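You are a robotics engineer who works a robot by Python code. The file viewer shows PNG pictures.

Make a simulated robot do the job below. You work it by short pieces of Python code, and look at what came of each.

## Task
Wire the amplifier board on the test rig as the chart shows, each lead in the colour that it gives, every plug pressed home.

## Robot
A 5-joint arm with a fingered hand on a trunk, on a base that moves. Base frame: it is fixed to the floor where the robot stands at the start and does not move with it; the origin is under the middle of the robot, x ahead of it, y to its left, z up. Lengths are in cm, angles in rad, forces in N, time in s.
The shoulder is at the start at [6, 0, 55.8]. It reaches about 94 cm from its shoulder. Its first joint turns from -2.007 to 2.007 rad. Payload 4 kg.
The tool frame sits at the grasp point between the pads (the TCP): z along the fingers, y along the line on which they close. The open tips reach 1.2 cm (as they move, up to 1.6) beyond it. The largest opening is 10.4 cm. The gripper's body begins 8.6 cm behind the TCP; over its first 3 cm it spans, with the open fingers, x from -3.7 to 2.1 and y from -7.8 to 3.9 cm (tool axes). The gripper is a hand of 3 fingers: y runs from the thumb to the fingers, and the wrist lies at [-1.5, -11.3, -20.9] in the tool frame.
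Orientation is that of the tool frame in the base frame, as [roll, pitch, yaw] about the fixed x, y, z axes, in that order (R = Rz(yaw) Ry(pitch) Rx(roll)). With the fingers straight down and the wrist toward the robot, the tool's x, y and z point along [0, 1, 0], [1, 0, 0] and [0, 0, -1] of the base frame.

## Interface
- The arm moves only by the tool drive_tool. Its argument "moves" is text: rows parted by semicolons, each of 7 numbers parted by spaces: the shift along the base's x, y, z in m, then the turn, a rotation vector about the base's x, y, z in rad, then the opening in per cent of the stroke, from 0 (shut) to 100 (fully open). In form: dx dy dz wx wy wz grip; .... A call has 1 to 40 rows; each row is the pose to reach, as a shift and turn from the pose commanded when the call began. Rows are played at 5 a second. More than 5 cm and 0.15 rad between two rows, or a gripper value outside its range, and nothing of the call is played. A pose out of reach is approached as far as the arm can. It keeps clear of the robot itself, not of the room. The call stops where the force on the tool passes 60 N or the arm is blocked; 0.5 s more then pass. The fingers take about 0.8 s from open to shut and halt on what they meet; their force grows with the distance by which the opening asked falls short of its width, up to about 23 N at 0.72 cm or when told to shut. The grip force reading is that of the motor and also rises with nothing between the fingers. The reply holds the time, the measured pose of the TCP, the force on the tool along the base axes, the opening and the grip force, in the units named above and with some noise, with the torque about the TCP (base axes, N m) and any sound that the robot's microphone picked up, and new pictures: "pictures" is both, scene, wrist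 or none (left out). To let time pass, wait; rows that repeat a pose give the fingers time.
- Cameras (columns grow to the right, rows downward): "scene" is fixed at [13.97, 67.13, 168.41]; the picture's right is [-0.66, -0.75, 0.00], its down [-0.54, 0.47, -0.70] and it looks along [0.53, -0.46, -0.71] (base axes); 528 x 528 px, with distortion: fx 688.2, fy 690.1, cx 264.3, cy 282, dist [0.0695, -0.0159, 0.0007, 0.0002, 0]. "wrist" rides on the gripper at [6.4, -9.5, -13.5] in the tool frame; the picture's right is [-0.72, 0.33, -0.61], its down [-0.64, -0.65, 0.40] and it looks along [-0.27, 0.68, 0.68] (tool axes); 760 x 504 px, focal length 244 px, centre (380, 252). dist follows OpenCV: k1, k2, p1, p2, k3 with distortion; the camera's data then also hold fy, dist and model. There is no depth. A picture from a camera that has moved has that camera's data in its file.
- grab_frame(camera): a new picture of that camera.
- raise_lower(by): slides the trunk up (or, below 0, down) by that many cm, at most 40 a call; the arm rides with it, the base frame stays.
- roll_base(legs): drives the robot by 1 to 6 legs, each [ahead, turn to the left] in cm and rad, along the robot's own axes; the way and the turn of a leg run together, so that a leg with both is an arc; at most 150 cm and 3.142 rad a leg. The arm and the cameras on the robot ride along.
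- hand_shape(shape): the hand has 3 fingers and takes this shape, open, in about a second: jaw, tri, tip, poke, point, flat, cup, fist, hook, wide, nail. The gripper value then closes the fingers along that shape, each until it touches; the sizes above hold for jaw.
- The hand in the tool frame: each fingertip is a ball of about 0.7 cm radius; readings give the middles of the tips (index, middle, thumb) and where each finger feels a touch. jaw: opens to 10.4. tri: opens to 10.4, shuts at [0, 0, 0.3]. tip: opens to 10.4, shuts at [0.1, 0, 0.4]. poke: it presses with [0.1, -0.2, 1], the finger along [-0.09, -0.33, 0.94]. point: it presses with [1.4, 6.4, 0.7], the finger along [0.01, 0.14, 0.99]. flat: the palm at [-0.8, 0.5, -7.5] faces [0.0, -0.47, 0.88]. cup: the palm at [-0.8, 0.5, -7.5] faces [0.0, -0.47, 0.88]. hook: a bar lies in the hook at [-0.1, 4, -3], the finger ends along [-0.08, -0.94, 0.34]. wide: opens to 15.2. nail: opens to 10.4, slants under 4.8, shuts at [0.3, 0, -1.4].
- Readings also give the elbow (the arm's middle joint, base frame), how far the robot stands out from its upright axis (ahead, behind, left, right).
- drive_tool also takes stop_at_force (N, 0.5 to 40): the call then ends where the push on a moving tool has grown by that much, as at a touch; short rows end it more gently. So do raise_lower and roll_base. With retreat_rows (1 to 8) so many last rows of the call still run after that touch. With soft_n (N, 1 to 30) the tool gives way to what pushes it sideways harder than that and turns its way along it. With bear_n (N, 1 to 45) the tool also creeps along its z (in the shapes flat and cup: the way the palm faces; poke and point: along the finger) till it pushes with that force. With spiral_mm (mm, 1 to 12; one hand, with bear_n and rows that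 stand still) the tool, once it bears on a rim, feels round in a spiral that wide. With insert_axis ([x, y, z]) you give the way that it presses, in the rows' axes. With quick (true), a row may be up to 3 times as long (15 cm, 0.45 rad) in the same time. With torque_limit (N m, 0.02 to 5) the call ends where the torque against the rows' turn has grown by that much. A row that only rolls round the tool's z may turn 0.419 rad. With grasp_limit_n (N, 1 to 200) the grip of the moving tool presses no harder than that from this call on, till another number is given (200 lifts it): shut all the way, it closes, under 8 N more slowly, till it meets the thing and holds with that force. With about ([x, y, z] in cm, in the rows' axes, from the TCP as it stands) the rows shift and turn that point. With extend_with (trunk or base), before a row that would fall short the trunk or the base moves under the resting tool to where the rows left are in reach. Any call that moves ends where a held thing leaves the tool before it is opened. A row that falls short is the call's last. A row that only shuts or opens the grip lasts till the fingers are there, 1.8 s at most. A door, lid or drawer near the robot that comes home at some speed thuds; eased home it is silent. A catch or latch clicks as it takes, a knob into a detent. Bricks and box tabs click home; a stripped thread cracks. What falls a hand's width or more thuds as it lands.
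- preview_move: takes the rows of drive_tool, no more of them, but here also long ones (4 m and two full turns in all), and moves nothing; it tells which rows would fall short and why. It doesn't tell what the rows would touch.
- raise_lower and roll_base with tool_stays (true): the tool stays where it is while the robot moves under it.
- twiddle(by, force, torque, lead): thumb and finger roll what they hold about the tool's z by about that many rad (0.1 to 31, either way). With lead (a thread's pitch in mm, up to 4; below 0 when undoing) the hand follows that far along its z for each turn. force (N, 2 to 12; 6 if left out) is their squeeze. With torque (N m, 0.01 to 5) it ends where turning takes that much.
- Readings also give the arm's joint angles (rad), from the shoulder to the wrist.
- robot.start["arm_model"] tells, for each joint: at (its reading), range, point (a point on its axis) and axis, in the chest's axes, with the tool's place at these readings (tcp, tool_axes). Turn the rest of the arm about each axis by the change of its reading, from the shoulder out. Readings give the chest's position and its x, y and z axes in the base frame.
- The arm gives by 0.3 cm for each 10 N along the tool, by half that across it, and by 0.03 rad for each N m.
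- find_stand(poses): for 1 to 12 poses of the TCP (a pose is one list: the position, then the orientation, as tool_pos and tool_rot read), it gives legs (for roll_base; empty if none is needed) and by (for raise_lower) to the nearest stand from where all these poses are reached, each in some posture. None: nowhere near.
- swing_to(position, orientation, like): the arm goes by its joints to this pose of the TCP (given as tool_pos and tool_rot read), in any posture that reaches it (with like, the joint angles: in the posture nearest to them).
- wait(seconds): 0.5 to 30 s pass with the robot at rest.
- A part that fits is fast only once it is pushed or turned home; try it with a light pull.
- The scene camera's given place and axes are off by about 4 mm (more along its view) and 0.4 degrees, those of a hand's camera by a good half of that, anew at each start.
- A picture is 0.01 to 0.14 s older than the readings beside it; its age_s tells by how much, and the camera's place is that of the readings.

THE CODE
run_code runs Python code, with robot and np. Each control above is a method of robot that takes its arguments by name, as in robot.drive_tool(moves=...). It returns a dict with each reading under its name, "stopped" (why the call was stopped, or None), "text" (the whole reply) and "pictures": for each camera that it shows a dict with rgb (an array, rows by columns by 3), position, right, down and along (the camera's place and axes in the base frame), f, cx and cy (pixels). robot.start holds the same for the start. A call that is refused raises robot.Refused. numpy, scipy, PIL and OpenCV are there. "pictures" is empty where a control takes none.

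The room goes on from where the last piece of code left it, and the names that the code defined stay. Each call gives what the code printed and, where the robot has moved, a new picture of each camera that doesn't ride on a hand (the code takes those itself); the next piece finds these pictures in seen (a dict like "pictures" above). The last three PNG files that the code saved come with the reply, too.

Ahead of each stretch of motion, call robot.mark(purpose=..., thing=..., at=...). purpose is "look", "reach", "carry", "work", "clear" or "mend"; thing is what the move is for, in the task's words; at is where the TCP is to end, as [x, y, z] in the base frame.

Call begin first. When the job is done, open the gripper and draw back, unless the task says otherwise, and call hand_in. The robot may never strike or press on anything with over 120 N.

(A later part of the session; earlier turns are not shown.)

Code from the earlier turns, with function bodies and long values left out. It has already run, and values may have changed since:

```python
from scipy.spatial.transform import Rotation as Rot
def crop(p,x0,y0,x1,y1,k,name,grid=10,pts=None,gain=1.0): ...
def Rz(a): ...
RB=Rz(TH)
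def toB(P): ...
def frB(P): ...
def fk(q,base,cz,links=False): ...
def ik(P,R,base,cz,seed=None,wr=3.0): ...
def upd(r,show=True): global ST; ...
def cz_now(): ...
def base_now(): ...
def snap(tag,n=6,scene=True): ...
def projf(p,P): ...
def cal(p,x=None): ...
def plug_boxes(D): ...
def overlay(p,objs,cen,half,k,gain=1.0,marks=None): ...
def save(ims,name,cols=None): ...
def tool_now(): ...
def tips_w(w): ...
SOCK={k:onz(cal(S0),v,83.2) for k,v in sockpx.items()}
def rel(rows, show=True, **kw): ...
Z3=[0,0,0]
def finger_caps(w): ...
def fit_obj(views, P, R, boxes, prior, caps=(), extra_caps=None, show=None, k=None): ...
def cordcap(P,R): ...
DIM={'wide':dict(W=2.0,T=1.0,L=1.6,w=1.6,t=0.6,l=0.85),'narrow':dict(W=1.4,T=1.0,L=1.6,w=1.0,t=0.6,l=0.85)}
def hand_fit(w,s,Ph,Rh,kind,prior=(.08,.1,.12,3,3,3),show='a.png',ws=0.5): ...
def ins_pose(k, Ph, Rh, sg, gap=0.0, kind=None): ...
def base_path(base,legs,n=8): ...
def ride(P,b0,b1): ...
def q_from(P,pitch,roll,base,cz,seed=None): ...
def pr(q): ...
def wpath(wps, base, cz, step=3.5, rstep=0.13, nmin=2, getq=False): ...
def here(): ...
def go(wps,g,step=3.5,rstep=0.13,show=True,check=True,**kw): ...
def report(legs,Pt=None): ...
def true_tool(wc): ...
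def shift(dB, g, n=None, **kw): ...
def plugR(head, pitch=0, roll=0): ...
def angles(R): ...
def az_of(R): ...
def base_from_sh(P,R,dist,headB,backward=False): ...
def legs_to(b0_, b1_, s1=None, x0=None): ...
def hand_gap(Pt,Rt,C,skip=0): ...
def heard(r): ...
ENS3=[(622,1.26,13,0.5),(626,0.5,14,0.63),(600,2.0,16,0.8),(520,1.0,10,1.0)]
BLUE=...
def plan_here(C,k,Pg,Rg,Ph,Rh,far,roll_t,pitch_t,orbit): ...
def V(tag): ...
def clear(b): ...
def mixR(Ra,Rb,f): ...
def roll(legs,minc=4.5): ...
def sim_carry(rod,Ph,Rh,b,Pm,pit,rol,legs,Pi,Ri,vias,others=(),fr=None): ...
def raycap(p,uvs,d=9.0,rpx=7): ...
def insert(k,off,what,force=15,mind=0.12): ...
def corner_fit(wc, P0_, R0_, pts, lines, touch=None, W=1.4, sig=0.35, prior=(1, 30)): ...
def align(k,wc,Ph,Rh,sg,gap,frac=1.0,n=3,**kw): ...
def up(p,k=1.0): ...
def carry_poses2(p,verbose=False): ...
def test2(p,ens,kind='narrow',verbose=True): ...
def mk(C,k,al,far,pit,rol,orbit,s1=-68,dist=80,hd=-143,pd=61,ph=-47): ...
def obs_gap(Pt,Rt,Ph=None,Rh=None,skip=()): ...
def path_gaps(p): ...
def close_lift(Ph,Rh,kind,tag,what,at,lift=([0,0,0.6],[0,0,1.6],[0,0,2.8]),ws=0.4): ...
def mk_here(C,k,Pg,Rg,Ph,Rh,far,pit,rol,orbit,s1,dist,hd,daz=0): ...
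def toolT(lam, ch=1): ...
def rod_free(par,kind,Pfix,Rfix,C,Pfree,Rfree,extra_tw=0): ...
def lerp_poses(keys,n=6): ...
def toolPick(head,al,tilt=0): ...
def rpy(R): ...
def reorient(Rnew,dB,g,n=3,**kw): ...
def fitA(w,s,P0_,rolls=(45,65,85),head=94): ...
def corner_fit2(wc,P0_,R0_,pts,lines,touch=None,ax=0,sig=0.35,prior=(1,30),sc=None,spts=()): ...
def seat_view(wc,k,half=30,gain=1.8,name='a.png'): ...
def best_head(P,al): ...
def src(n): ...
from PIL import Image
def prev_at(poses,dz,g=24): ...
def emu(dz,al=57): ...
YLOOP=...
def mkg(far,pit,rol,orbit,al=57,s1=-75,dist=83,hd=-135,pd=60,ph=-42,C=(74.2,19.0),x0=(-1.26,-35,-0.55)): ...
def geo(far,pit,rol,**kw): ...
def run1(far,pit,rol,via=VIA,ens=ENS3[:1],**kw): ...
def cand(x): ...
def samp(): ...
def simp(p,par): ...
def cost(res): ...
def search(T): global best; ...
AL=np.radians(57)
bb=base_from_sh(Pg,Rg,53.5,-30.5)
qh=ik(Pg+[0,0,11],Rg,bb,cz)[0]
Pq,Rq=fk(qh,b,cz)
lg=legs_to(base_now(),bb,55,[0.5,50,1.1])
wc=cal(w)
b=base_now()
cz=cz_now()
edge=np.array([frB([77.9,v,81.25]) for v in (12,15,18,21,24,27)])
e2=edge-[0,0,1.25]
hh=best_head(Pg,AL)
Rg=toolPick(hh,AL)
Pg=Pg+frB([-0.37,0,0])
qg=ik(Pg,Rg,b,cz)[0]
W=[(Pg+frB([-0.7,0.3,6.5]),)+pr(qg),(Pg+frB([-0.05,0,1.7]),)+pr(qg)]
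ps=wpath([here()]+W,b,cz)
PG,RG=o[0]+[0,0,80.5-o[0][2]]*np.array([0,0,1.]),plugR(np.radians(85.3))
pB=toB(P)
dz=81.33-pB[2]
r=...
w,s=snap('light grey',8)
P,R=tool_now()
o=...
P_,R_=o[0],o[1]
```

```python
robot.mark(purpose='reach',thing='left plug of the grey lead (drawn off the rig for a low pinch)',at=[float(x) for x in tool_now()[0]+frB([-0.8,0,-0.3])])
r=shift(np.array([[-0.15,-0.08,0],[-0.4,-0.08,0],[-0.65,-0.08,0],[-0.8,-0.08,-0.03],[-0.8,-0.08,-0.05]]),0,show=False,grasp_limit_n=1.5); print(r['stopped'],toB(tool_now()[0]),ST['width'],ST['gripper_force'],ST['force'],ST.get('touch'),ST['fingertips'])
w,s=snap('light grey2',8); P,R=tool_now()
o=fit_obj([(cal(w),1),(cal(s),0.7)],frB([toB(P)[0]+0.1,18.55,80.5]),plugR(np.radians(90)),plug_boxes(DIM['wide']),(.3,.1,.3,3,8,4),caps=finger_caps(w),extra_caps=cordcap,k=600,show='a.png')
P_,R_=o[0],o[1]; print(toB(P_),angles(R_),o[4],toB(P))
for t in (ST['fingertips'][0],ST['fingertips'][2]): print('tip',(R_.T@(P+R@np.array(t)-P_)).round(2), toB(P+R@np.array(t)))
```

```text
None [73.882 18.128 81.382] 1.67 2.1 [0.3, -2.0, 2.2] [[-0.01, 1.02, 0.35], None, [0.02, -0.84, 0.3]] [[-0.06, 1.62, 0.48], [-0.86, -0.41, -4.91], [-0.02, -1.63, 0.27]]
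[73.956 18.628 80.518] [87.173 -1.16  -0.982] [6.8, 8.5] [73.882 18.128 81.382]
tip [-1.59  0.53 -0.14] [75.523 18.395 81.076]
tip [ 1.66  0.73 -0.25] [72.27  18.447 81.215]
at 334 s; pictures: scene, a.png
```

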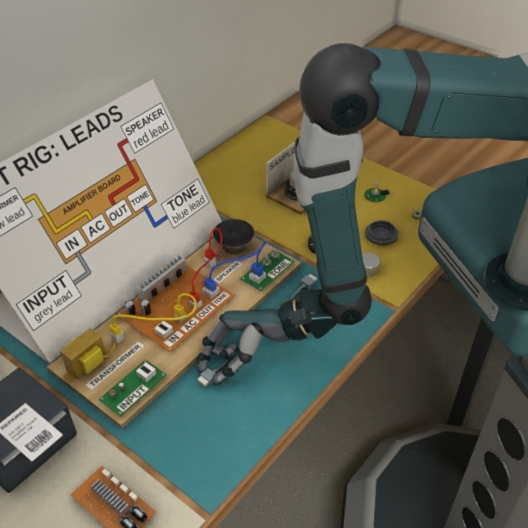

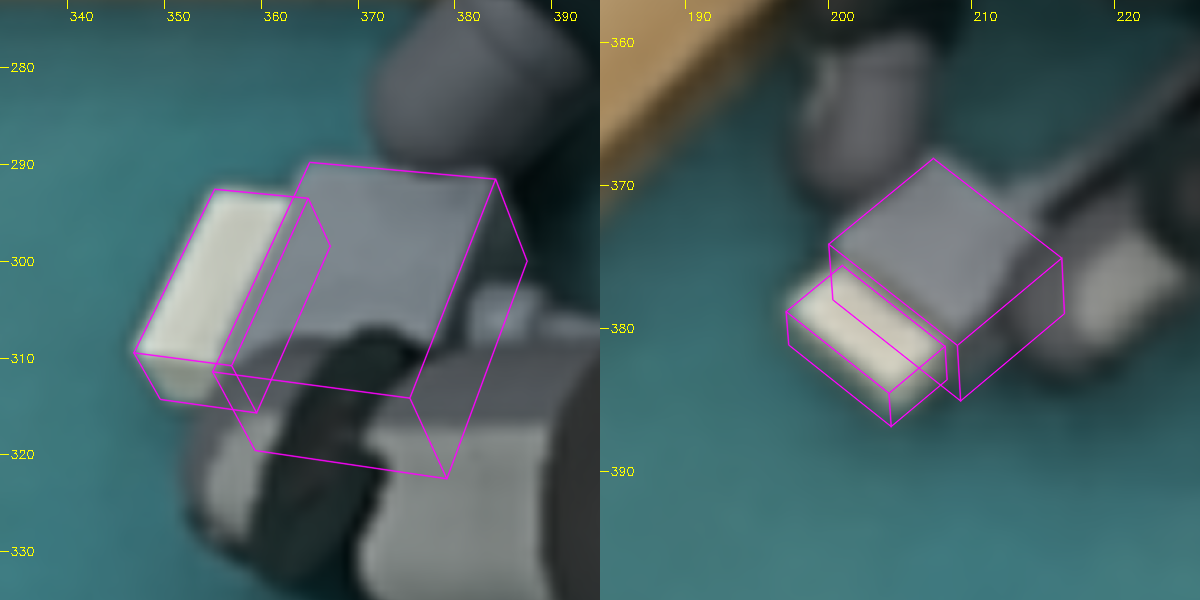

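```python
r=rel([(np.array([0,0,-z]),Z3,0) for z in (0.1,0.2,0.3,0.38,0.45,0.5,0.5)],show=False,stop_at_force=6.5)
print(r['stopped'],toB(tool_now()[0]),ST['width'],ST['gripper_force'],ST['force'],ST.get('touch'),ST['fingertips'])
P,R=tool_now()
w,s=snap('slid grey',8)
o=fit_obj([(cal(w),1),(cal(s),0.7)],P_,R_,plug_boxes(DIM['wide']),(.2,.1,.2,3,5,4),caps=finger_caps(w),extra_caps=cordcap,k=600,show='a.png')
P_,R_=o[0],o[1]; print(toB(P_),angles(R_),o[3],o[4])
for t in (ST['fingertips'][0],ST['fingertips'][2]): print('tip',(R_.T@(P+R@np.array(t)-P_)).round(2), toB(P+R@np.array(t)))
```

```text
None [73.801 18.031 81.064] 1.59 1.6 [1.2, -1.2, 6.6] [[-0.29, 1.4, 0.86], None, [-0.15, -1.35, 0.65]] [[-0.06, 1.62, 0.48], [-0.86, -0.41, -4.91], [0.06, -1.7, 0.3]]
[73.967 18.582 80.416] [87.928 -1.069 -0.96 ] [0.015 0.019 0.012 0.41  0.634 0.737] [7.3, 10.1]
tip [-1.49  0.33 -0.22] [75.443 18.299 80.763]
tip [ 1.83  0.56 -0.22] [72.123 18.421 80.943]
at 335 s; pictures: scene, a.png
```

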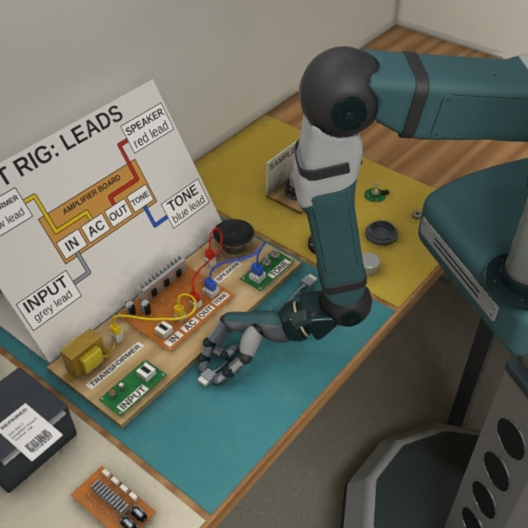

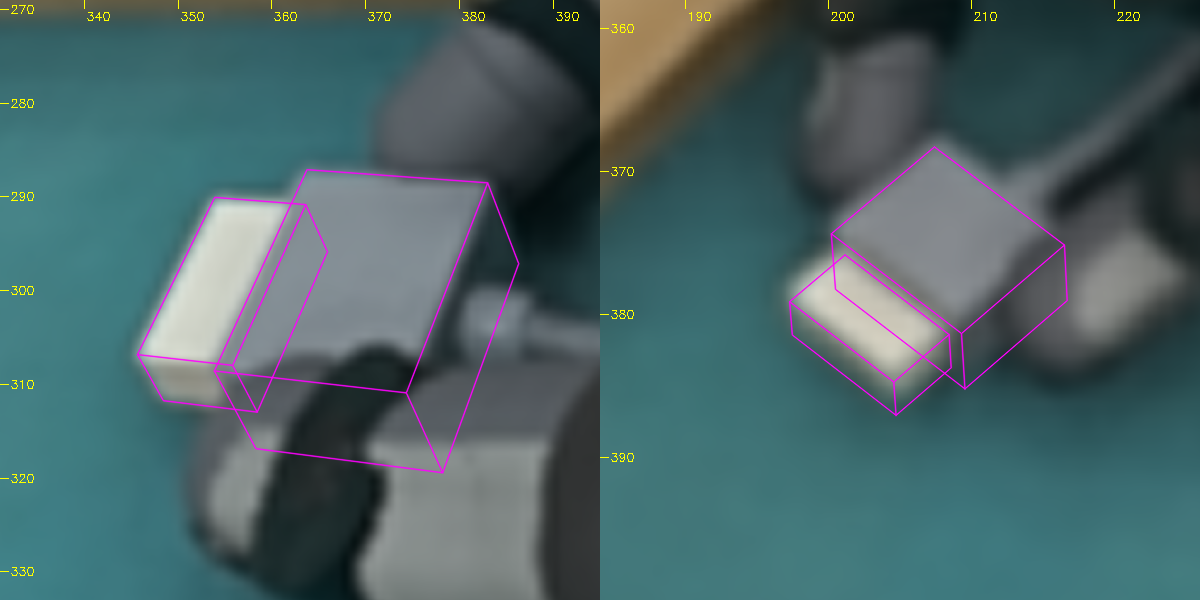

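```python
P,R=tool_now(); Ph,Rh=R.T@(P_+[0,0,0.04]-P),R.T@R_
r=rel([(Z3,Z3,0),(Z3,Z3,0)],show=False,grasp_limit_n=10); print(ST['width'],ST['gripper_force'],ST.get('touch'),ST['force'])
robot.mark(purpose='carry',thing='grey lead, first plug, to the IN socket (wide sweep so the free plug comes round)',at=[float(x) for x in SOCK['IN']+[0,0,1.0]])
shift([[0,0,0.6],[-0.2,0.3,1.6],[-0.7,1.2,2.8]],0,show=False); print(ST['stopped'],ST['width'],ST['gripper_force'],ST.get('touch'),ST['fingertips'])
w,s=snap('lift gA',8)
Ph,Rh=hand_fit(w,s,Ph,Rh,'wide',prior=(.1,.15,.15,5,4,4),ws=0.4)
for t in (ST['fingertips'][0],ST['fingertips'][2],ST['touch'][0],ST['touch'][2]): print((Rh.T@(np.array(t)-Ph)).round(2))
Pi,Ri=ins_pose('IN',Ph,Rh,1); print(toB(Pi),az_of(Ri), angles(tool_now()[1]@Rh))
```

```text
1.46 10.2 [[-0.08, 1.2, 0.57], None, [0.02, -1.14, 0.52]] [0.7, 0.3, 6.2]
None 1.54 10.3 [[-0.01, 1.01, 0.33], None, [-0.07, -0.95, 0.3]] [[-0.01, 1.53, 0.38], [-0.77, -0.25, -5.78], [-0.07, -1.55, 0.3]]
moved in hand [ 0.076 -0.071 -0.106  0.271  1.657 -3.301] sd [0.026 0.03  0.019 0.479 0.865 1.293] [6.9, 7.2]
[-1.49  0.37 -0.21]
[ 1.58  0.58 -0.14]
[-0.98  0.43 -0.23]
[ 0.98  0.53 -0.18]
[85.05  17.867 85.054] (np.float64(-38.613870208501424), np.float64(39.17595628125518)) [91.    -0.608 -3.938]
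at 337 s; pictures: scene, a.png
```

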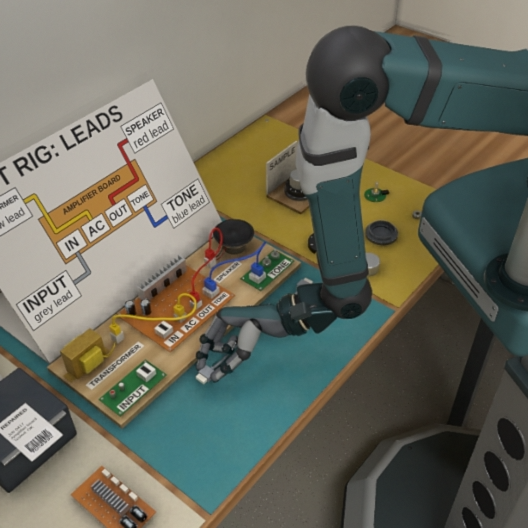

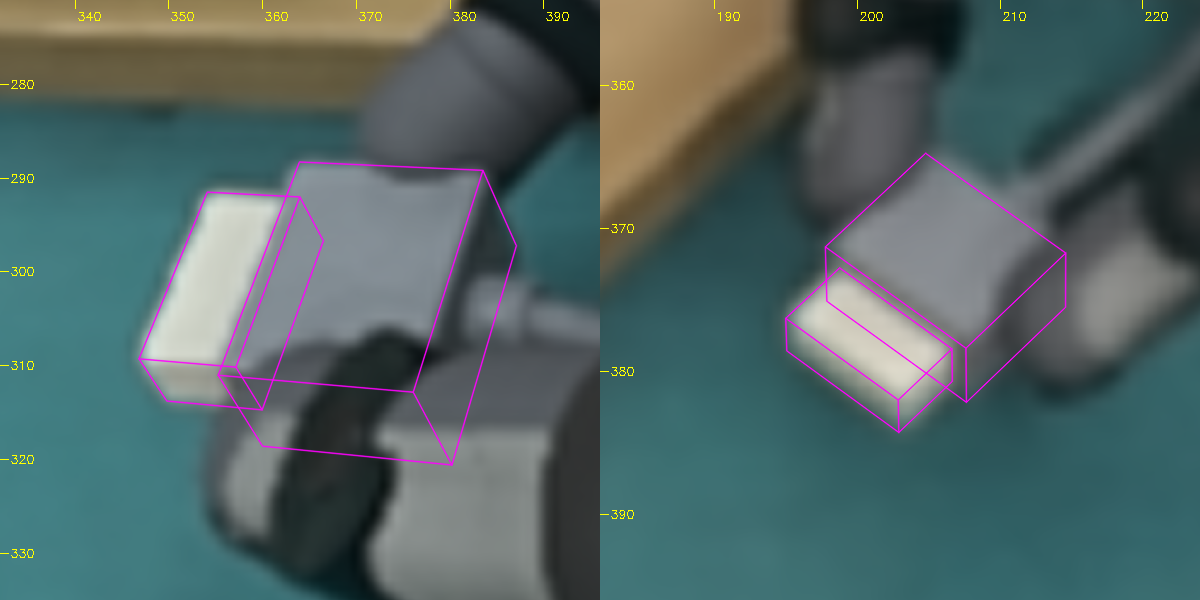

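```python
b=base_now(); cz=cz_now(); Pn,Rn=tool_now()
Rh_=mixR(Rh,Rn.T@plugR(np.radians(91),np.radians(-0.6),np.radians(-2.5)),1.0)
def mkh(far,pit,rol,s1,dist,hd,via):
    Pg0=Pn-frB([-0.7,1.2,2.8]); q0=q_from(Pg0,*here()[1:],b,cz); Rg0=fk(q0,b,cz)[1]
    p=plan_here((74.0,18.6),'IN',Pg0,Rg0,Ph,Rh_,far,rol,pit,via); p['pre']=[(far,pit,rol)]
    p['bb']=base_from_sh(p['Pi'],p['Ri'],dist,hd); p['legs']=legs_to(b,p['bb'],s1,[-1.2,-30,-0.5]); return p
via=[([84.3,25.2,91],0.5),([85.1,18.6,90.8],1.0)]
for s1,dist,hd in ((-64,80.5,-132),(-64,81.5,-133)):
    p=mkh([58.8,46.0,90.3],2.47,0.0,s1,dist,hd,via); print(az_of(p['Ri']),np.round(p['legs'],2).tolist(),path_gaps(p))
    out=test2(p,ENS3[:1]+ENS3[2:3],'wide')
    for rod in out: print(np.nanmax(rod.tr[:,4]).round(),np.abs(rod.tr[:,5]).max().round(),rod.tr[:,0].max().round(1))
```

```text
(np.float64(-37.169804245866345), np.float64(39.18087183489965)) [[-64.0, -1.25], [-38.13, -0.52]] {'printer': 2.1, 'label': 2.9, 'trafo': 2.4, 'spare': 3.2, 'caps': 5.8, 'sink': 8.8, 'inputb': 4.6}
pick base [ 34.609 -17.664 -30.482] [-1.31  1.28  2.06 -1.32  1.2 ] end [  27.561   70.767 -132.   ] [-1.66  1.34  0.99 -0.07 -0.79] clear [ 9.214 19.657  7.251  8.846] tool path [[66.8, 45.1], [73.8, 41.0], [78.5, 34.4], [80.7, 34.8], [82.9, 34.8], [85.1, 34.4]] far q1 -1.8
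    [70.5 28.  80.8] [-75.  21.  -1.] | [73.  25.4 81.2] [144.  17. -95.] | [72.6 24.9 80.7] [82. 15.  1.] mid [75.8 15.6 87.6]
    [69.5 27.2 80.8] [-76.  19.  -0.] | [72.1 25.4 81.1] [150.  14. -88.] | [71.9 25.  80.6] [88. 12.  1.] mid [75.8 15.5 87.1]
46.0 134.0 74.0
39.0 115.0 74.0
(np.float64(-37.169804245866345), np.float64(39.18087183489965)) [[-64.0, -1.22], [-38.92, -0.57]] {'printer': 1.8, 'label': 2.6, 'trafo': 3.3, 'spare': 3.2, 'caps': 5.8, 'sink': 8.8, 'inputb': 4.5}
pick base [ 34.609 -17.664 -30.482] [-1.31  1.28  2.06 -1.32  1.2 ] end [  26.842   71.3   -133.   ] [-1.67  1.38  0.91 -0.03 -0.79] clear [ 9.878 19.657  7.81   8.846] tool path [[66.3, 45.5], [73.0, 42.0], [77.7, 36.2], [79.9, 35.8], [81.9, 35.0], [83.7, 33.9]] far q1 -1.8
    [70.5 28.  80.8] [-75.  21.  -1.] | [72.7 25.1 81.2] [ 139.   19. -110.] | [72.6 24.8 80.7] [81. 15.  1.] mid [75.9 15.5 87.6]
    [69.5 27.2 80.8] [-76.  19.  -0.] | [72.  25.1 81.1] [147.  13. -94.] | [71.9 24.8 80.6] [88. 12.  1.] mid [75.8 15.4 87.2]
46.0 125.0 74.0
39.0 110.0 74.0
at 337 s; pictures: none, as the robot has not moved
```

```python
far=[58.8,46.0,90.3]
r=go([(frB(far),2.47,0.0)],0,step=3.0,show=False); print(ST['width'],ST['gripper_force'],ST.get('touch'),ST['force'],heard(r))
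w,s=snap('far gA',8)
Ph2,Rh2=hand_fit(w,None,Ph,Rh,'wide',prior=(.1,.15,.15,5,4,4))
for t in (ST['fingertips'][0],ST['fingertips'][2],ST['touch'][0],ST['touch'][2]): print((Rh2.T@(np.array(t)-Ph2)).round(2))
Image.fromarray(up(w,1.5)).save('b.png')
crop(s,90,340,260,528,5,'c.png',grid=10,gain=1.3)
```

```text
rows 15 stopped None off target (bench) [0.009 0.28  0.073] [-0.052 -0.211  0.303]
1.5 9.8 [[0.02, 1.0, 0.43], None, [0.03, -1.02, 0.26]] [-1.1, -0.1, 0.1] []
moved in hand [-0.038 -0.016  0.098  0.599 -4.608 -2.392] sd [0.05  0.081 0.045 1.331 1.285 1.497] [5.4]
[-1.49  0.32 -0.2 ]
[ 1.54  0.73 -0.35]
[-0.96  0.38 -0.15]
[ 1.03  0.7  -0.34]
at 342 s; pictures: scene, a.png, b.png, c.png
```

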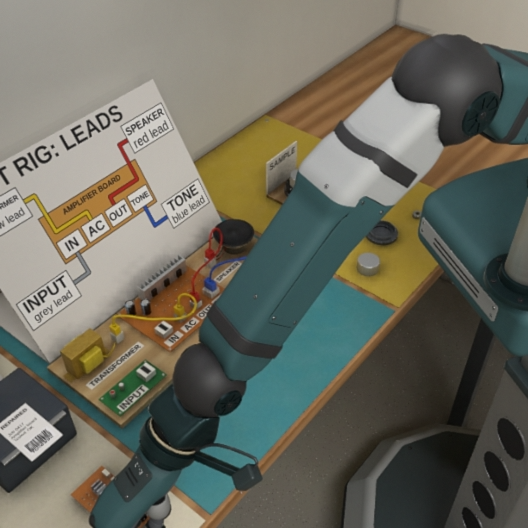

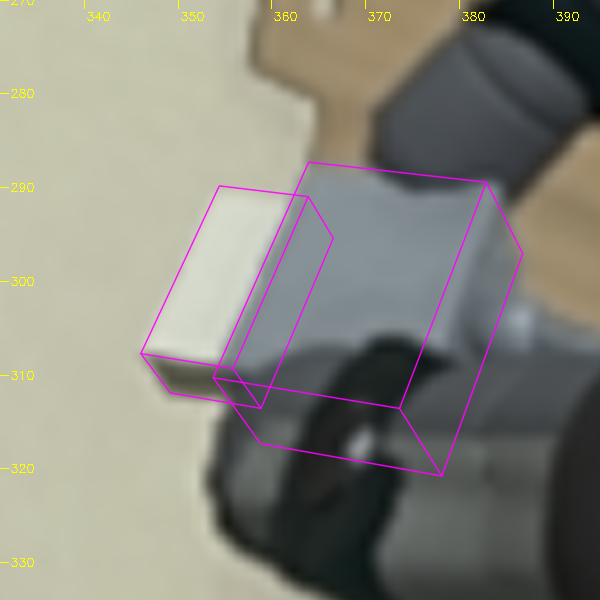

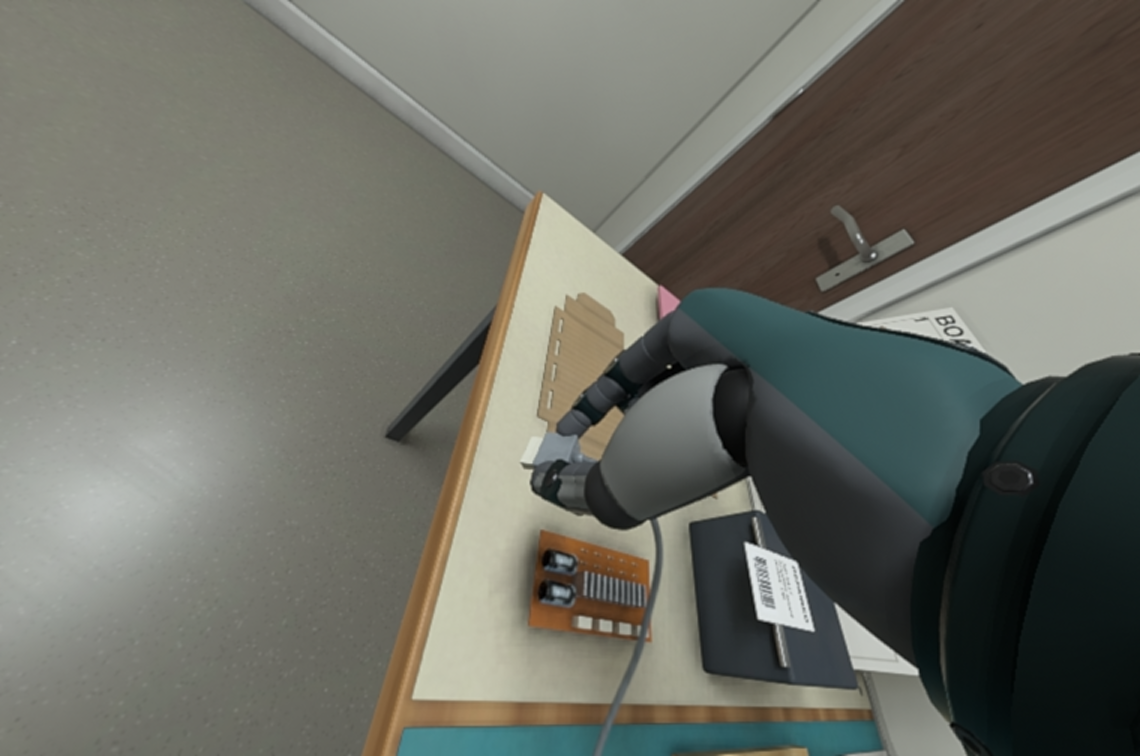

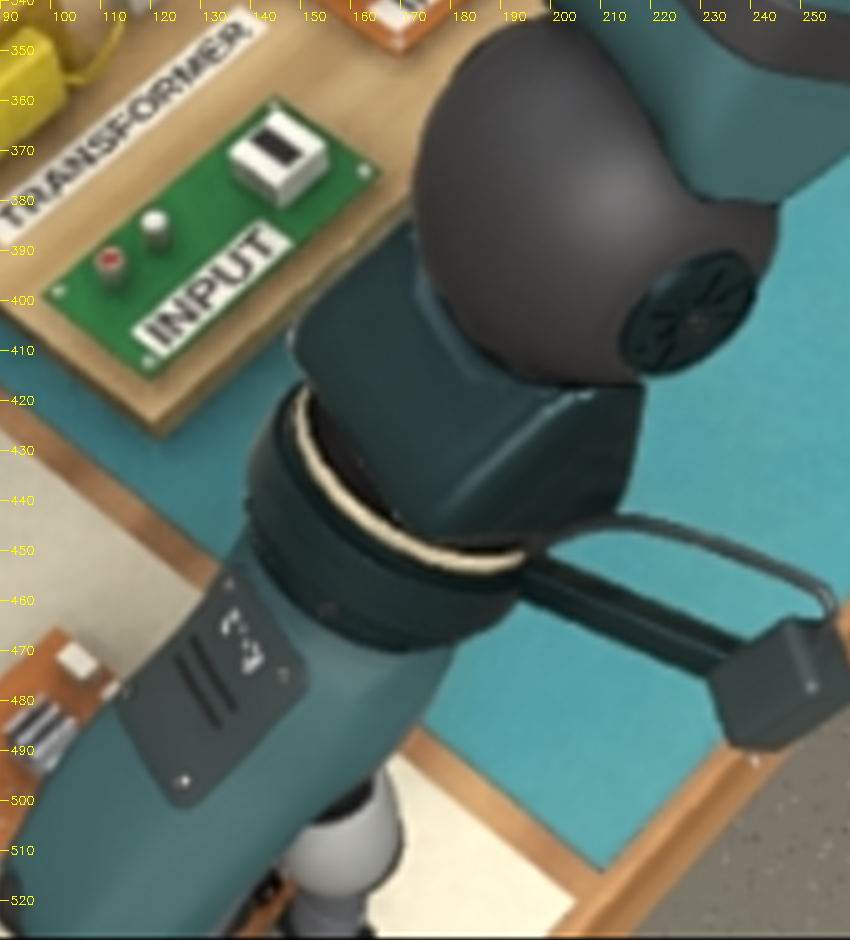

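```python
w0=V('lift gA')[0]
save([crop(x,340,280,394,322,14,None,grid=2*2,gain=g) for x,g in ((w0,1.2),(w,1.15))],'a.png',cols=2)
```

```text
at 342 s; pictures: a.png
```

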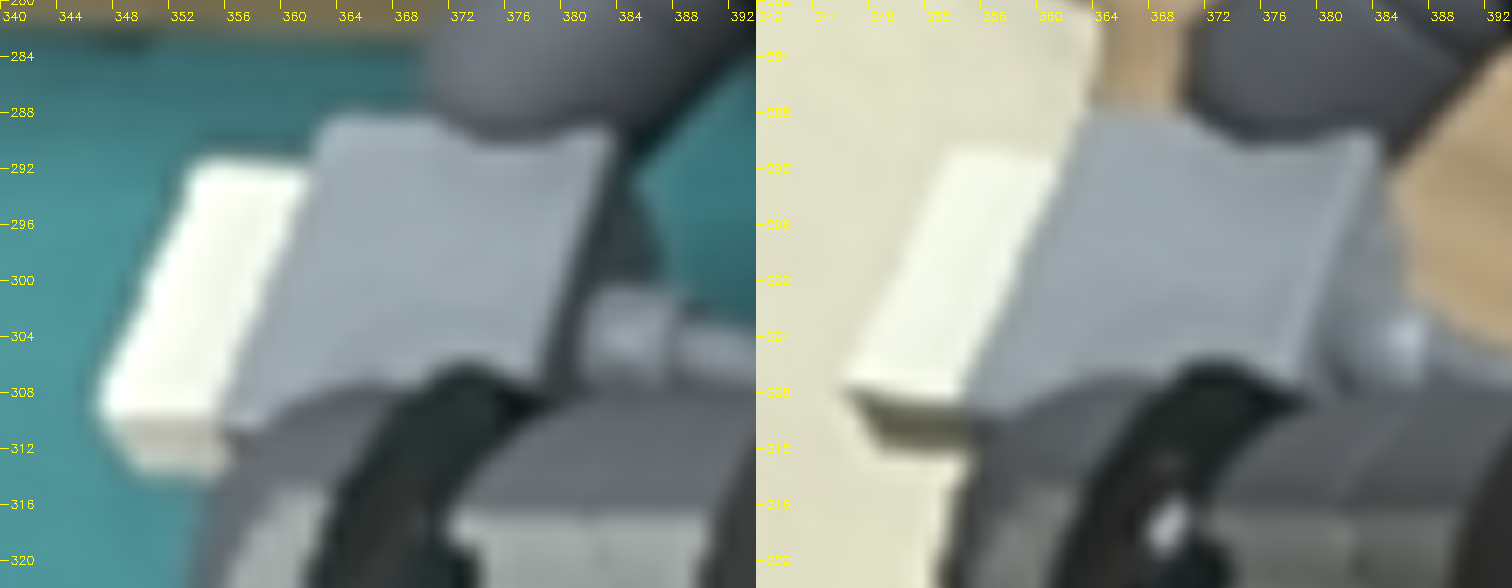

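```python
def cfw(wv,c,tch,Ph0,Rh0,lines=(),prior=(0.15,5)):
    wc_=wv if 'calibrated' in wv else cal(wv); Pt,Rt=true_tool(wc_)
    L=[(-0.8,0.3,1.65),(0.8,0.3,1.65),(0.8,-0.3,1.65),(-1,0.5,0.8),(1,0.5,0.8),(-1,0.5,-0.8)]
    return corner_fit2(wc_,Pt+Rt@Ph0,Rt@Rh0,[(l,x) for l,x in zip(L,c) if x is not None],list(lines),touch=tch,prior=prior)
tch=[np.array([0,1.0,0.38]),np.array([-0.02,-0.98,0.28])]
be_=lambda x:[((-1,0.5,-0.8),(1,0.5,-0.8),x)]
Pa_,Ra_=cfw(w0,[(353.9,291.3),(346.9,309.4),(349.7,313.8),(363.2,288.2),(355.3,310.6),(383.7,289.2)],tch,Ph,Rh,be_((378.6,305)))
Pb_,Rb_=cfw(w,[(354.0,290.3),(346.2,307.6),(349.0,312.1),(363.6,287.6),(354.3,309.7),(384.0,289.5)],tch,Ph,Rh,be_((378.7,305)))
print(np.degrees(Rot.from_matrix(Ra_.T@Rb_).as_rotvec()),az_of(ins_pose('IN',Pa_,Ra_,1)[1]),az_of(ins_pose('IN',Pb_,Rb_,1)[1]))
```

```text
res [-0.3  0.4 -0.5 -0.5 -0.3 -0.1  1.5 -0.   0.2  0.8 -0.7 -0.6 -0.1  0.3] sd [0.04 0.05 0.07] [0.9 1.2 0.8] pose [73.261 19.621 82.936] [91.858 -1.226 -3.666]
touch in plug axes [[-0.96, 0.41, -0.19], [1.01, 0.57, -0.14]]
res [-0.  -0.3 -0.3  0.2 -0.9  0.5  1.5 -0.3  1.1  0.5 -0.4 -0.2  0.9  0.3] sd [0.04 0.05 0.07] [1.1 0.9 0.9] pose [59.1   46.27  89.631] [164.273  53.838  -2.797]
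touch in plug axes [[-0.96, 0.4, -0.16], [1.01, 0.55, -0.18]]
[-2.101 -2.185  0.686] (np.float64(-38.34400437057071), np.float64(38.11918166150708)) (np.float64(-40.03507983435999), np.float64(38.48536430941614))
at 342 s; pictures: none, as the robot has not moved
```

```python
Ph,Rh=Pb_,Rb_
Pi,Ri=ins_pose('IN',Ph,Rh,1)
for s1,dist,hd in ((-64,80.5,-133),(-62,80.5,-135),(-56,81,-134)):
    p['bb']=base_from_sh(Pi,Ri,dist,hd); p['legs']=legs_to(b,p['bb'],s1,[-1.2,-30,-0.5]); p['Ri0']=p['Ri']
    print(np.round(p['legs'],2).tolist(),path_gaps(p),ik(Pi,Ri,p['bb'],cz)[0].round(2))
    out=test2(p,ENS3[:1]+ENS3[2:3],'wide')
    for rod in out: print(np.nanmax(rod.tr[:,4]).round(),np.abs(rod.tr[:,5]).max().round(),rod.tr[:,0].max().round(1))
```

```text
[[-64.0, -1.26], [-41.98, -0.53]] {'printer': 0.7, 'label': 3.2, 'trafo': 1.9, 'spare': 3.2, 'caps': 5.9, 'sink': 8.9, 'inputb': 4.5} [-1.62  1.34  0.99 -0.09 -0.86]
pick base [ 34.609 -17.664 -30.482] [-1.31  1.28  2.06 -1.32  1.2 ] end [  30.227   73.941 -133.   ] [-1.62  1.34  0.98 -0.07 -0.82] clear [ 6.493 19.657  3.923  8.846] tool path [[67.1, 44.9], [74.2, 40.5], [78.8, 33.6], [81.4, 35.1], [84.2, 36.1], [87.1, 36.5]] far q1 -1.8
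    [70.5 28.  80.8] [-75.  21.  -1.] | [73.1 26.  81.3] [158.  21. -78.] | [72.3 25.1 80.7] [83. 15.  1.] mid [75.8 15.8 87.6]
    [69.5 27.2 80.8] [-76.  19.  -0.] | [72.2 26.1 81.3] [162.  20. -63.] | [71.7 25.1 80.6] [89. 12.  2.] mid [75.8 15.6 87.1]
49.0 138.0 74.0
42.0 116.0 74.0
[[-62.0, -1.22], [-44.15, -0.61]] {'printer': 1.8, 'label': 2.9, 'trafo': 1.9, 'spare': 3.2, 'caps': 5.9, 'sink': 8.9, 'inputb': 4.6} [-1.66  1.34  0.99 -0.09 -0.86]
pick base [ 34.609 -17.664 -30.482] [-1.31  1.28  2.06 -1.32  1.2 ] end [  30.378   73.796 -135.   ] [-1.66  1.34  0.98 -0.07 -0.82] clear [ 6.251 19.657  3.804  8.846] tool path [[66.7, 45.1], [73.6, 41.1], [78.4, 34.7], [80.9, 35.1], [83.5, 35.0], [85.9, 34.4]] far q1 -1.8
    [70.5 28.  80.8] [-75.  21.  -1.] | [73.  25.5 81.2] [146.  17. -90.] | [72.5 25.  80.7] [82. 15.  1.] mid [75.8 15.7 87.6]
    [69.5 27.2 80.8] [-76.  19.  -0.] | [72.1 25.5 81.1] [151.  15. -85.] | [71.8 25.1 80.6] [89. 12.  2.] mid [75.8 15.6 87.1]
49.0 131.0 74.0
41.0 113.0 74.0
[[-56.0, -1.11], [-50.05, -0.7]] {'printer': 0.6, 'label': 2.7, 'trafo': 2.0, 'spare': 3.2, 'caps': 5.9, 'sink': 8.9, 'inputb': 4.6} [-1.64  1.36  0.96 -0.07 -0.86]
pick base [ 34.609 -17.664 -30.482] [-1.31  1.28  2.06 -1.32  1.2 ] end [  29.92    74.191 -134.   ] [-1.64  1.36  0.94 -0.05 -0.82] clear [ 6.751 19.657  4.176  8.846] tool path [[66.2, 45.1], [72.8, 41.6], [77.7, 36.0], [80.5, 36.6], [83.4, 36.5], [86.2, 35.8]] far q1 -1.8
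    [70.5 28.  80.8] [-75.  21.  -1.] | [73.  25.7 81.2] [153.  18. -87.] | [72.3 25.  80.7] [83. 15.  1.] mid [75.8 15.7 87.6]
    [69.5 27.2 80.8] [-76.  19.  -0.] | [72.1 25.7 81.2] [158.  17. -80.] | [71.6 25.1 80.6] [90. 12.  2.] mid [75.8 15.6 87.1]
49.0 120.0 74.0
42.0 106.0 74.0
at 342 s; pictures: none, as the robot has not moved
```

```python
p['bb']=base_from_sh(Pi,Rz(np.radians(1.4))@Ri,81,-135); p['legs']=legs_to(b,p['bb'],-63,[-1.2,-30,-0.5])
Pn,Rn=tool_now(); bp=base_path(b,p['legs'],10)
g=[obs_gap(ride(Pn,b,x),Rz(x[2]-b[2])@Rn,Ph,Rh) for x in bp]; gm={k:round(min(x[k] for x in g),1) for k in g[0]}; print(gm); report(p['legs'])
out=test2(p,ENS3[:1]+ENS3[2:3],'wide')
if min(gm.values())>1.8:
    roll(p['legs'],minc=4)
    w,s=snap('left gA',8); print(toB(tool_now()[0]),ST['force'])
    Image.fromarray(up(w,1.5)).save('b.png')
    save([crop(x,340,280,394,322,14,None,grid=2*2,gain=g_) for x,g_ in ((V('far gA')[0],1.15),(w,1.6))],'a.png',cols=2)
    crop(s,120,300,260,460,6,'c.png',grid=10,gain=1.3)
```

```text
{'printer': 1.9, 'label': 2.4, 'trafo': 2.6, 'spare': 5.0, 'caps': 14.7, 'sink': 19.0, 'inputb': 4.6}
legs [[-63.0, -1.211], [-41.855, -0.613]] end [  28.747   72.683 -135.   ] min clear [ 7.882 19.687  5.634  8.871]
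tool path [[58.8, 46.3], [64.6, 46.1], [70.1, 44.2], [74.7, 40.7], [78.1, 36.0], [79.9, 35.7], [81.6, 35.1], [83.1, 34.3], [84.6, 33.2]]
pick base [ 34.609 -17.664 -30.482] [-1.31  1.28  2.06 -1.32  1.2 ] end [  28.741   72.653 -135.   ] [-1.68  1.36  0.94 -0.05 -0.81] clear [ 7.887 19.657  5.646  8.846] tool path [[66.4, 45.3], [73.1, 41.8], [77.9, 35.8], [80.2, 35.4], [82.3, 34.6], [84.3, 33.3]] far q1 -1.8
    [70.5 28.  80.8] [-75.  21.  -1.] | [72.7 25.1 81.2] [ 136.   19. -107.] | [72.6 24.8 80.7] [81. 15.  1.] mid [75.9 15.6 87.6]
    [69.5 27.2 80.8] [-76.  19.  -0.] | [72.  25.1 81.1] [145.  13. -94.] | [71.9 24.9 80.6] [88. 12.  1.] mid [75.8 15.4 87.2]
None base [  29.697   73.193 -136.275] planned [  28.747   72.683 -135.   ] 1.49 [[-0.05, 1.11, 0.37], None, [0.05, -0.86, 0.29]] []
[84.657 32.601 90.321] [-0.1, 0.0, 0.9]
at 347 s; pictures: scene, b.png, a.png, c.png
```

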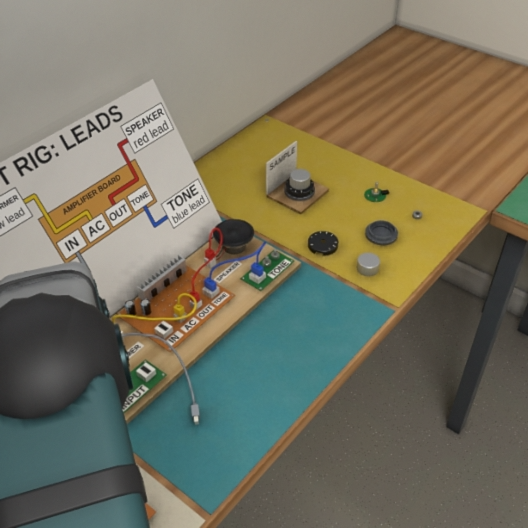

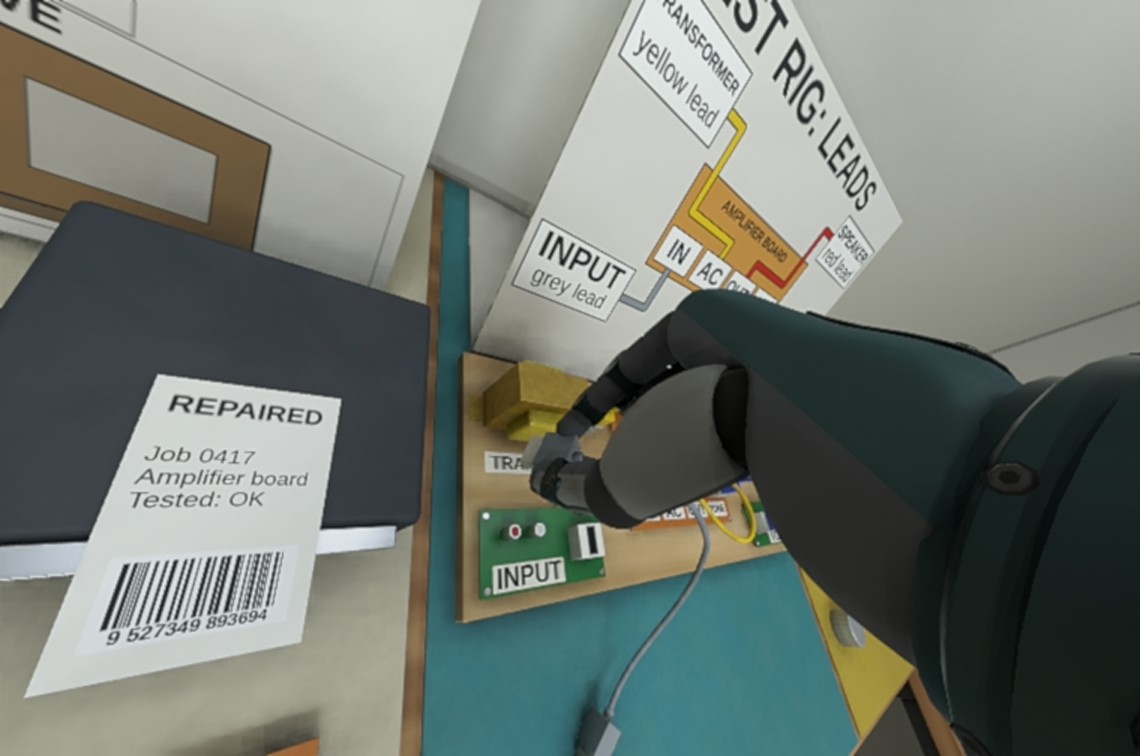

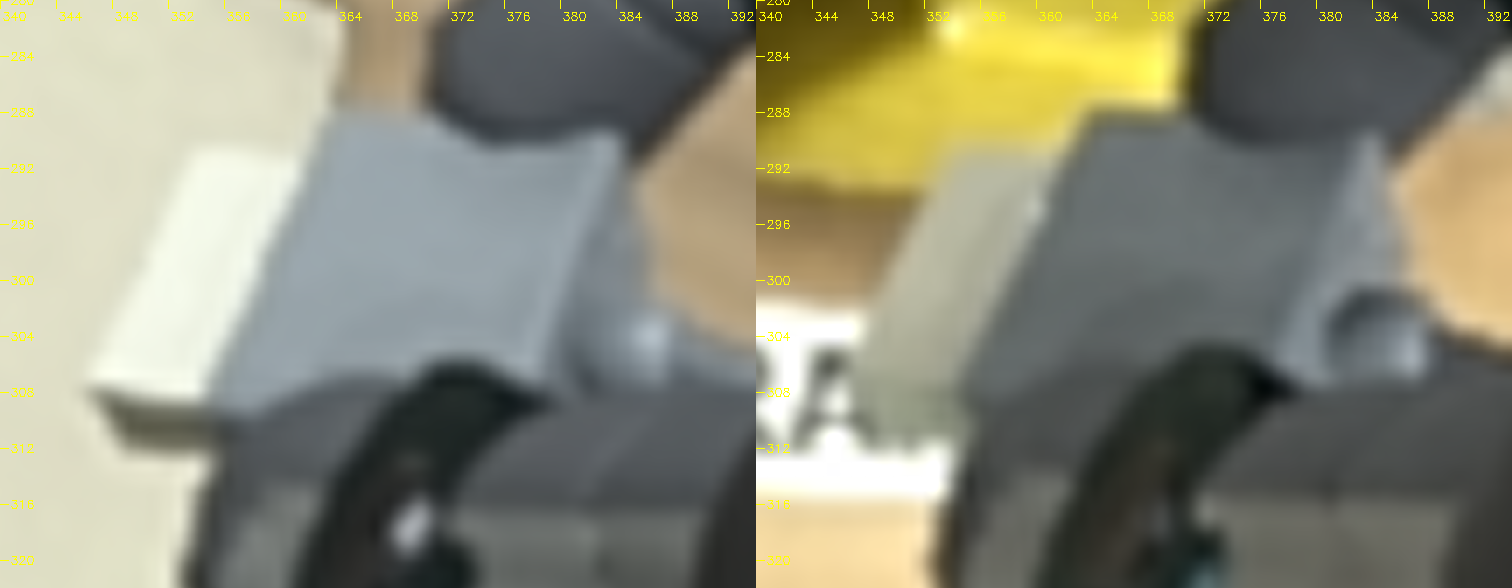

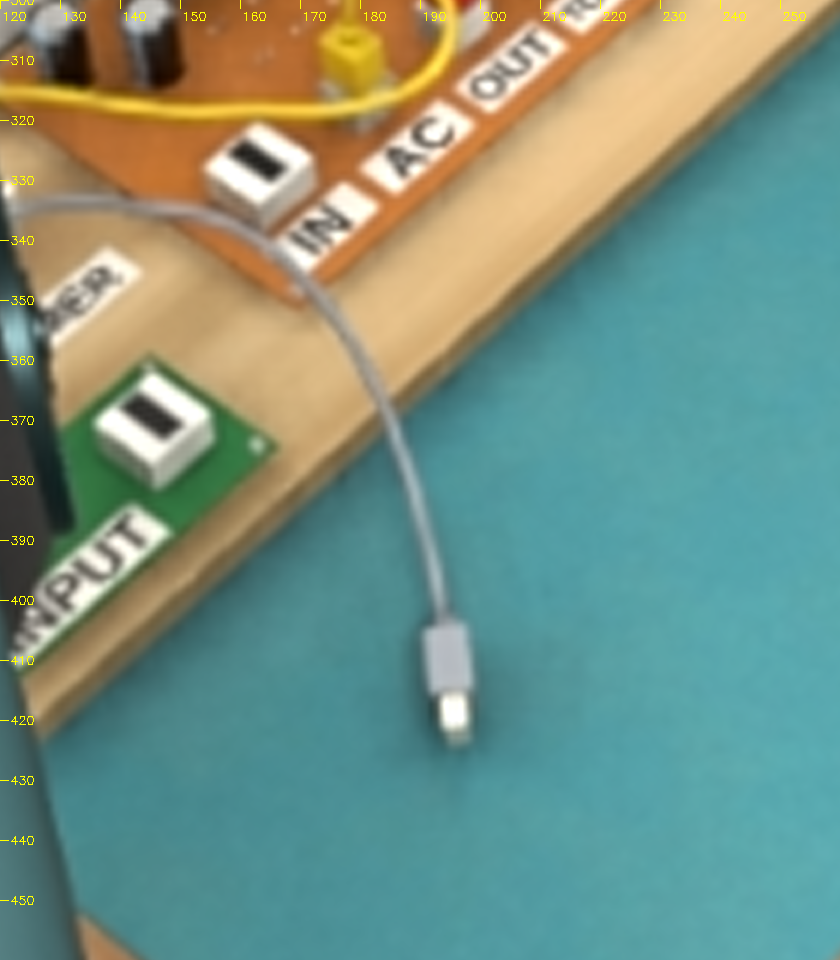

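```python
b=base_now(); cz=cz_now(); Pi,Ri=ins_pose('IN',Ph,Rh,1); qi,e,er=ik(Pi,Ri,b,cz); print(qi,er,clear(b))
h=here(); a1,r1=pr(qi)
W=[(frB([84.5,25.2,91]),h[1]+(a1-h[1])*0.5,h[2]+(r1-h[2])*0.5),(frB([toB(Pi)[0],toB(Pi)[1]+0.1,90.9]),a1,r1)]
ps=wpath([h]+W,b,cz); Ri_=fk(qi,b,cz)[1]
g=[obs_gap(*x,Ph,Rh) for x in ps+[(Pi-[0,0,0.85],Ri_)]]; gm={k:round(min(x[k] for x in g[:-1]),1) for k in g[0]}; print(len(ps),gm,g[-1])
def tongue_gap(Pt,Rt,C):
    t=np.linspace(0,len(C)-1,80); Dd=np.stack([np.interp(t,np.arange(len(C)),C[:,i]) for i in range(3)],1)@RB.T
    L=((Dd-Pt)@Rt-Ph)@Rh; d1=np.linalg.norm(np.maximum(np.abs(L-[0,0,0.425])-[1,0.5,1.225],0),axis=1); return round(float(d1.min()-0.22),1)
print([tongue_gap(*x,YLOOP) for x in ps],[hand_gap(*x,YLOOP)[0] for x in ps])
print('descent',[(tongue_gap(Pi+[0,0,z],Ri_,YLOOP),hand_gap(Pi+[0,0,z],Ri_,YLOOP)) for z in (5,4,3,2,1,0,-0.85)])
```

```text
[-1.691  1.356  0.97  -0.083 -0.851] [ 0.276 -0.157  0.373] [  6.886 113.192   4.595  94.526]
8 {'printer': 5.5, 'label': 8.6, 'trafo': 2.7, 'spare': 12.9, 'caps': 5.9, 'sink': 8.5, 'inputb': 4.8} {'printer': 8.600948164582226, 'label': 9.031917420712182, 'trafo': 4.11447519207837, 'spare': 9.970698917206892, 'caps': 2.2664851351403836, 'sink': 6.5178954979533295, 'inputb': 3.7511882610735308}
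[8.4, 7.0, 5.2, 3.3, 1.2, 0.4, 0.7, 1.6] [np.float64(8.0), np.float64(6.7), np.float64(5.1), np.float64(3.6), np.float64(2.3), np.float64(1.8), np.float64(1.5), np.float64(1.8)]
descent [(1.5, (np.float64(1.1), 2)), (1.5, (np.float64(0.3), 2)), (1.5, (np.float64(-0.4), 2)), (1.6, (np.float64(-1.0), 2)), (2.2, (np.float64(-0.3), 2)), (3.0, (np.float64(0.4), 2)), (3.2, (np.float64(-0.1), 4))]
at 347 s; pictures: none, as the robot has not moved
```

```python
p['orbit']=[([84.5,25.2,91.4],0.5),([85.05,18.0,91.3],1.0)]
out=test2(p,ENS3[:1]+ENS3[2:3],'wide',verbose=False)
W=[(frB([84.5,25.2,91.4]),h[1]+(a1-h[1])*0.5,h[2]+(r1-h[2])*0.5),(frB([toB(Pi)[0],toB(Pi)[1]+0.05,91.3]),a1,r1)]
ps=wpath([h]+W,b,cz,2.5); print([tongue_gap(*x,YLOOP) for x in ps])
if all(70<rod.free()[1][0]<100 and abs(rod.free()[1][2])<20 for rod in out):
    r=go(W,0,step=2.5,show=False); print(ST['width'],ST['gripper_force'],ST.get('touch'),ST['force'],heard(r))
    w,s=snap('above IN',8)
    Image.fromarray(up(w,1.5)).save('b.png')
    crop(s,120,270,260,450,6,'c.png',grid=10,gain=1.3)
```

```text
[70.5 28.  80.8] [-75.  21.  -1.] | [72.7 25.1 81.2] [ 136.   19. -107.] | [72.6 24.9 80.7] [81. 15.  1.] mid [75.8 15.6 87.6]
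    [69.5 27.2 80.8] [-76.  19.  -0.] | [72.  25.1 81.1] [145.  13. -94.] | [71.9 24.9 80.6] [88. 12.  1.] mid [75.8 15.5 87.2]
[8.4, 7.1, 5.3, 3.4, 1.5, 0.8, 1.1, 1.8]
rows 8 stopped None off target (bench) [ 0.003  0.08  -0.272] [ 0.158  0.066 -0.091]
1.49 9.6 [[0.03, 1.1, 0.45], None, [0.0, -0.93, 0.31]] [-0.2, 0.1, -0.6] []
at 349 s; pictures: scene, b.png, c.png
```

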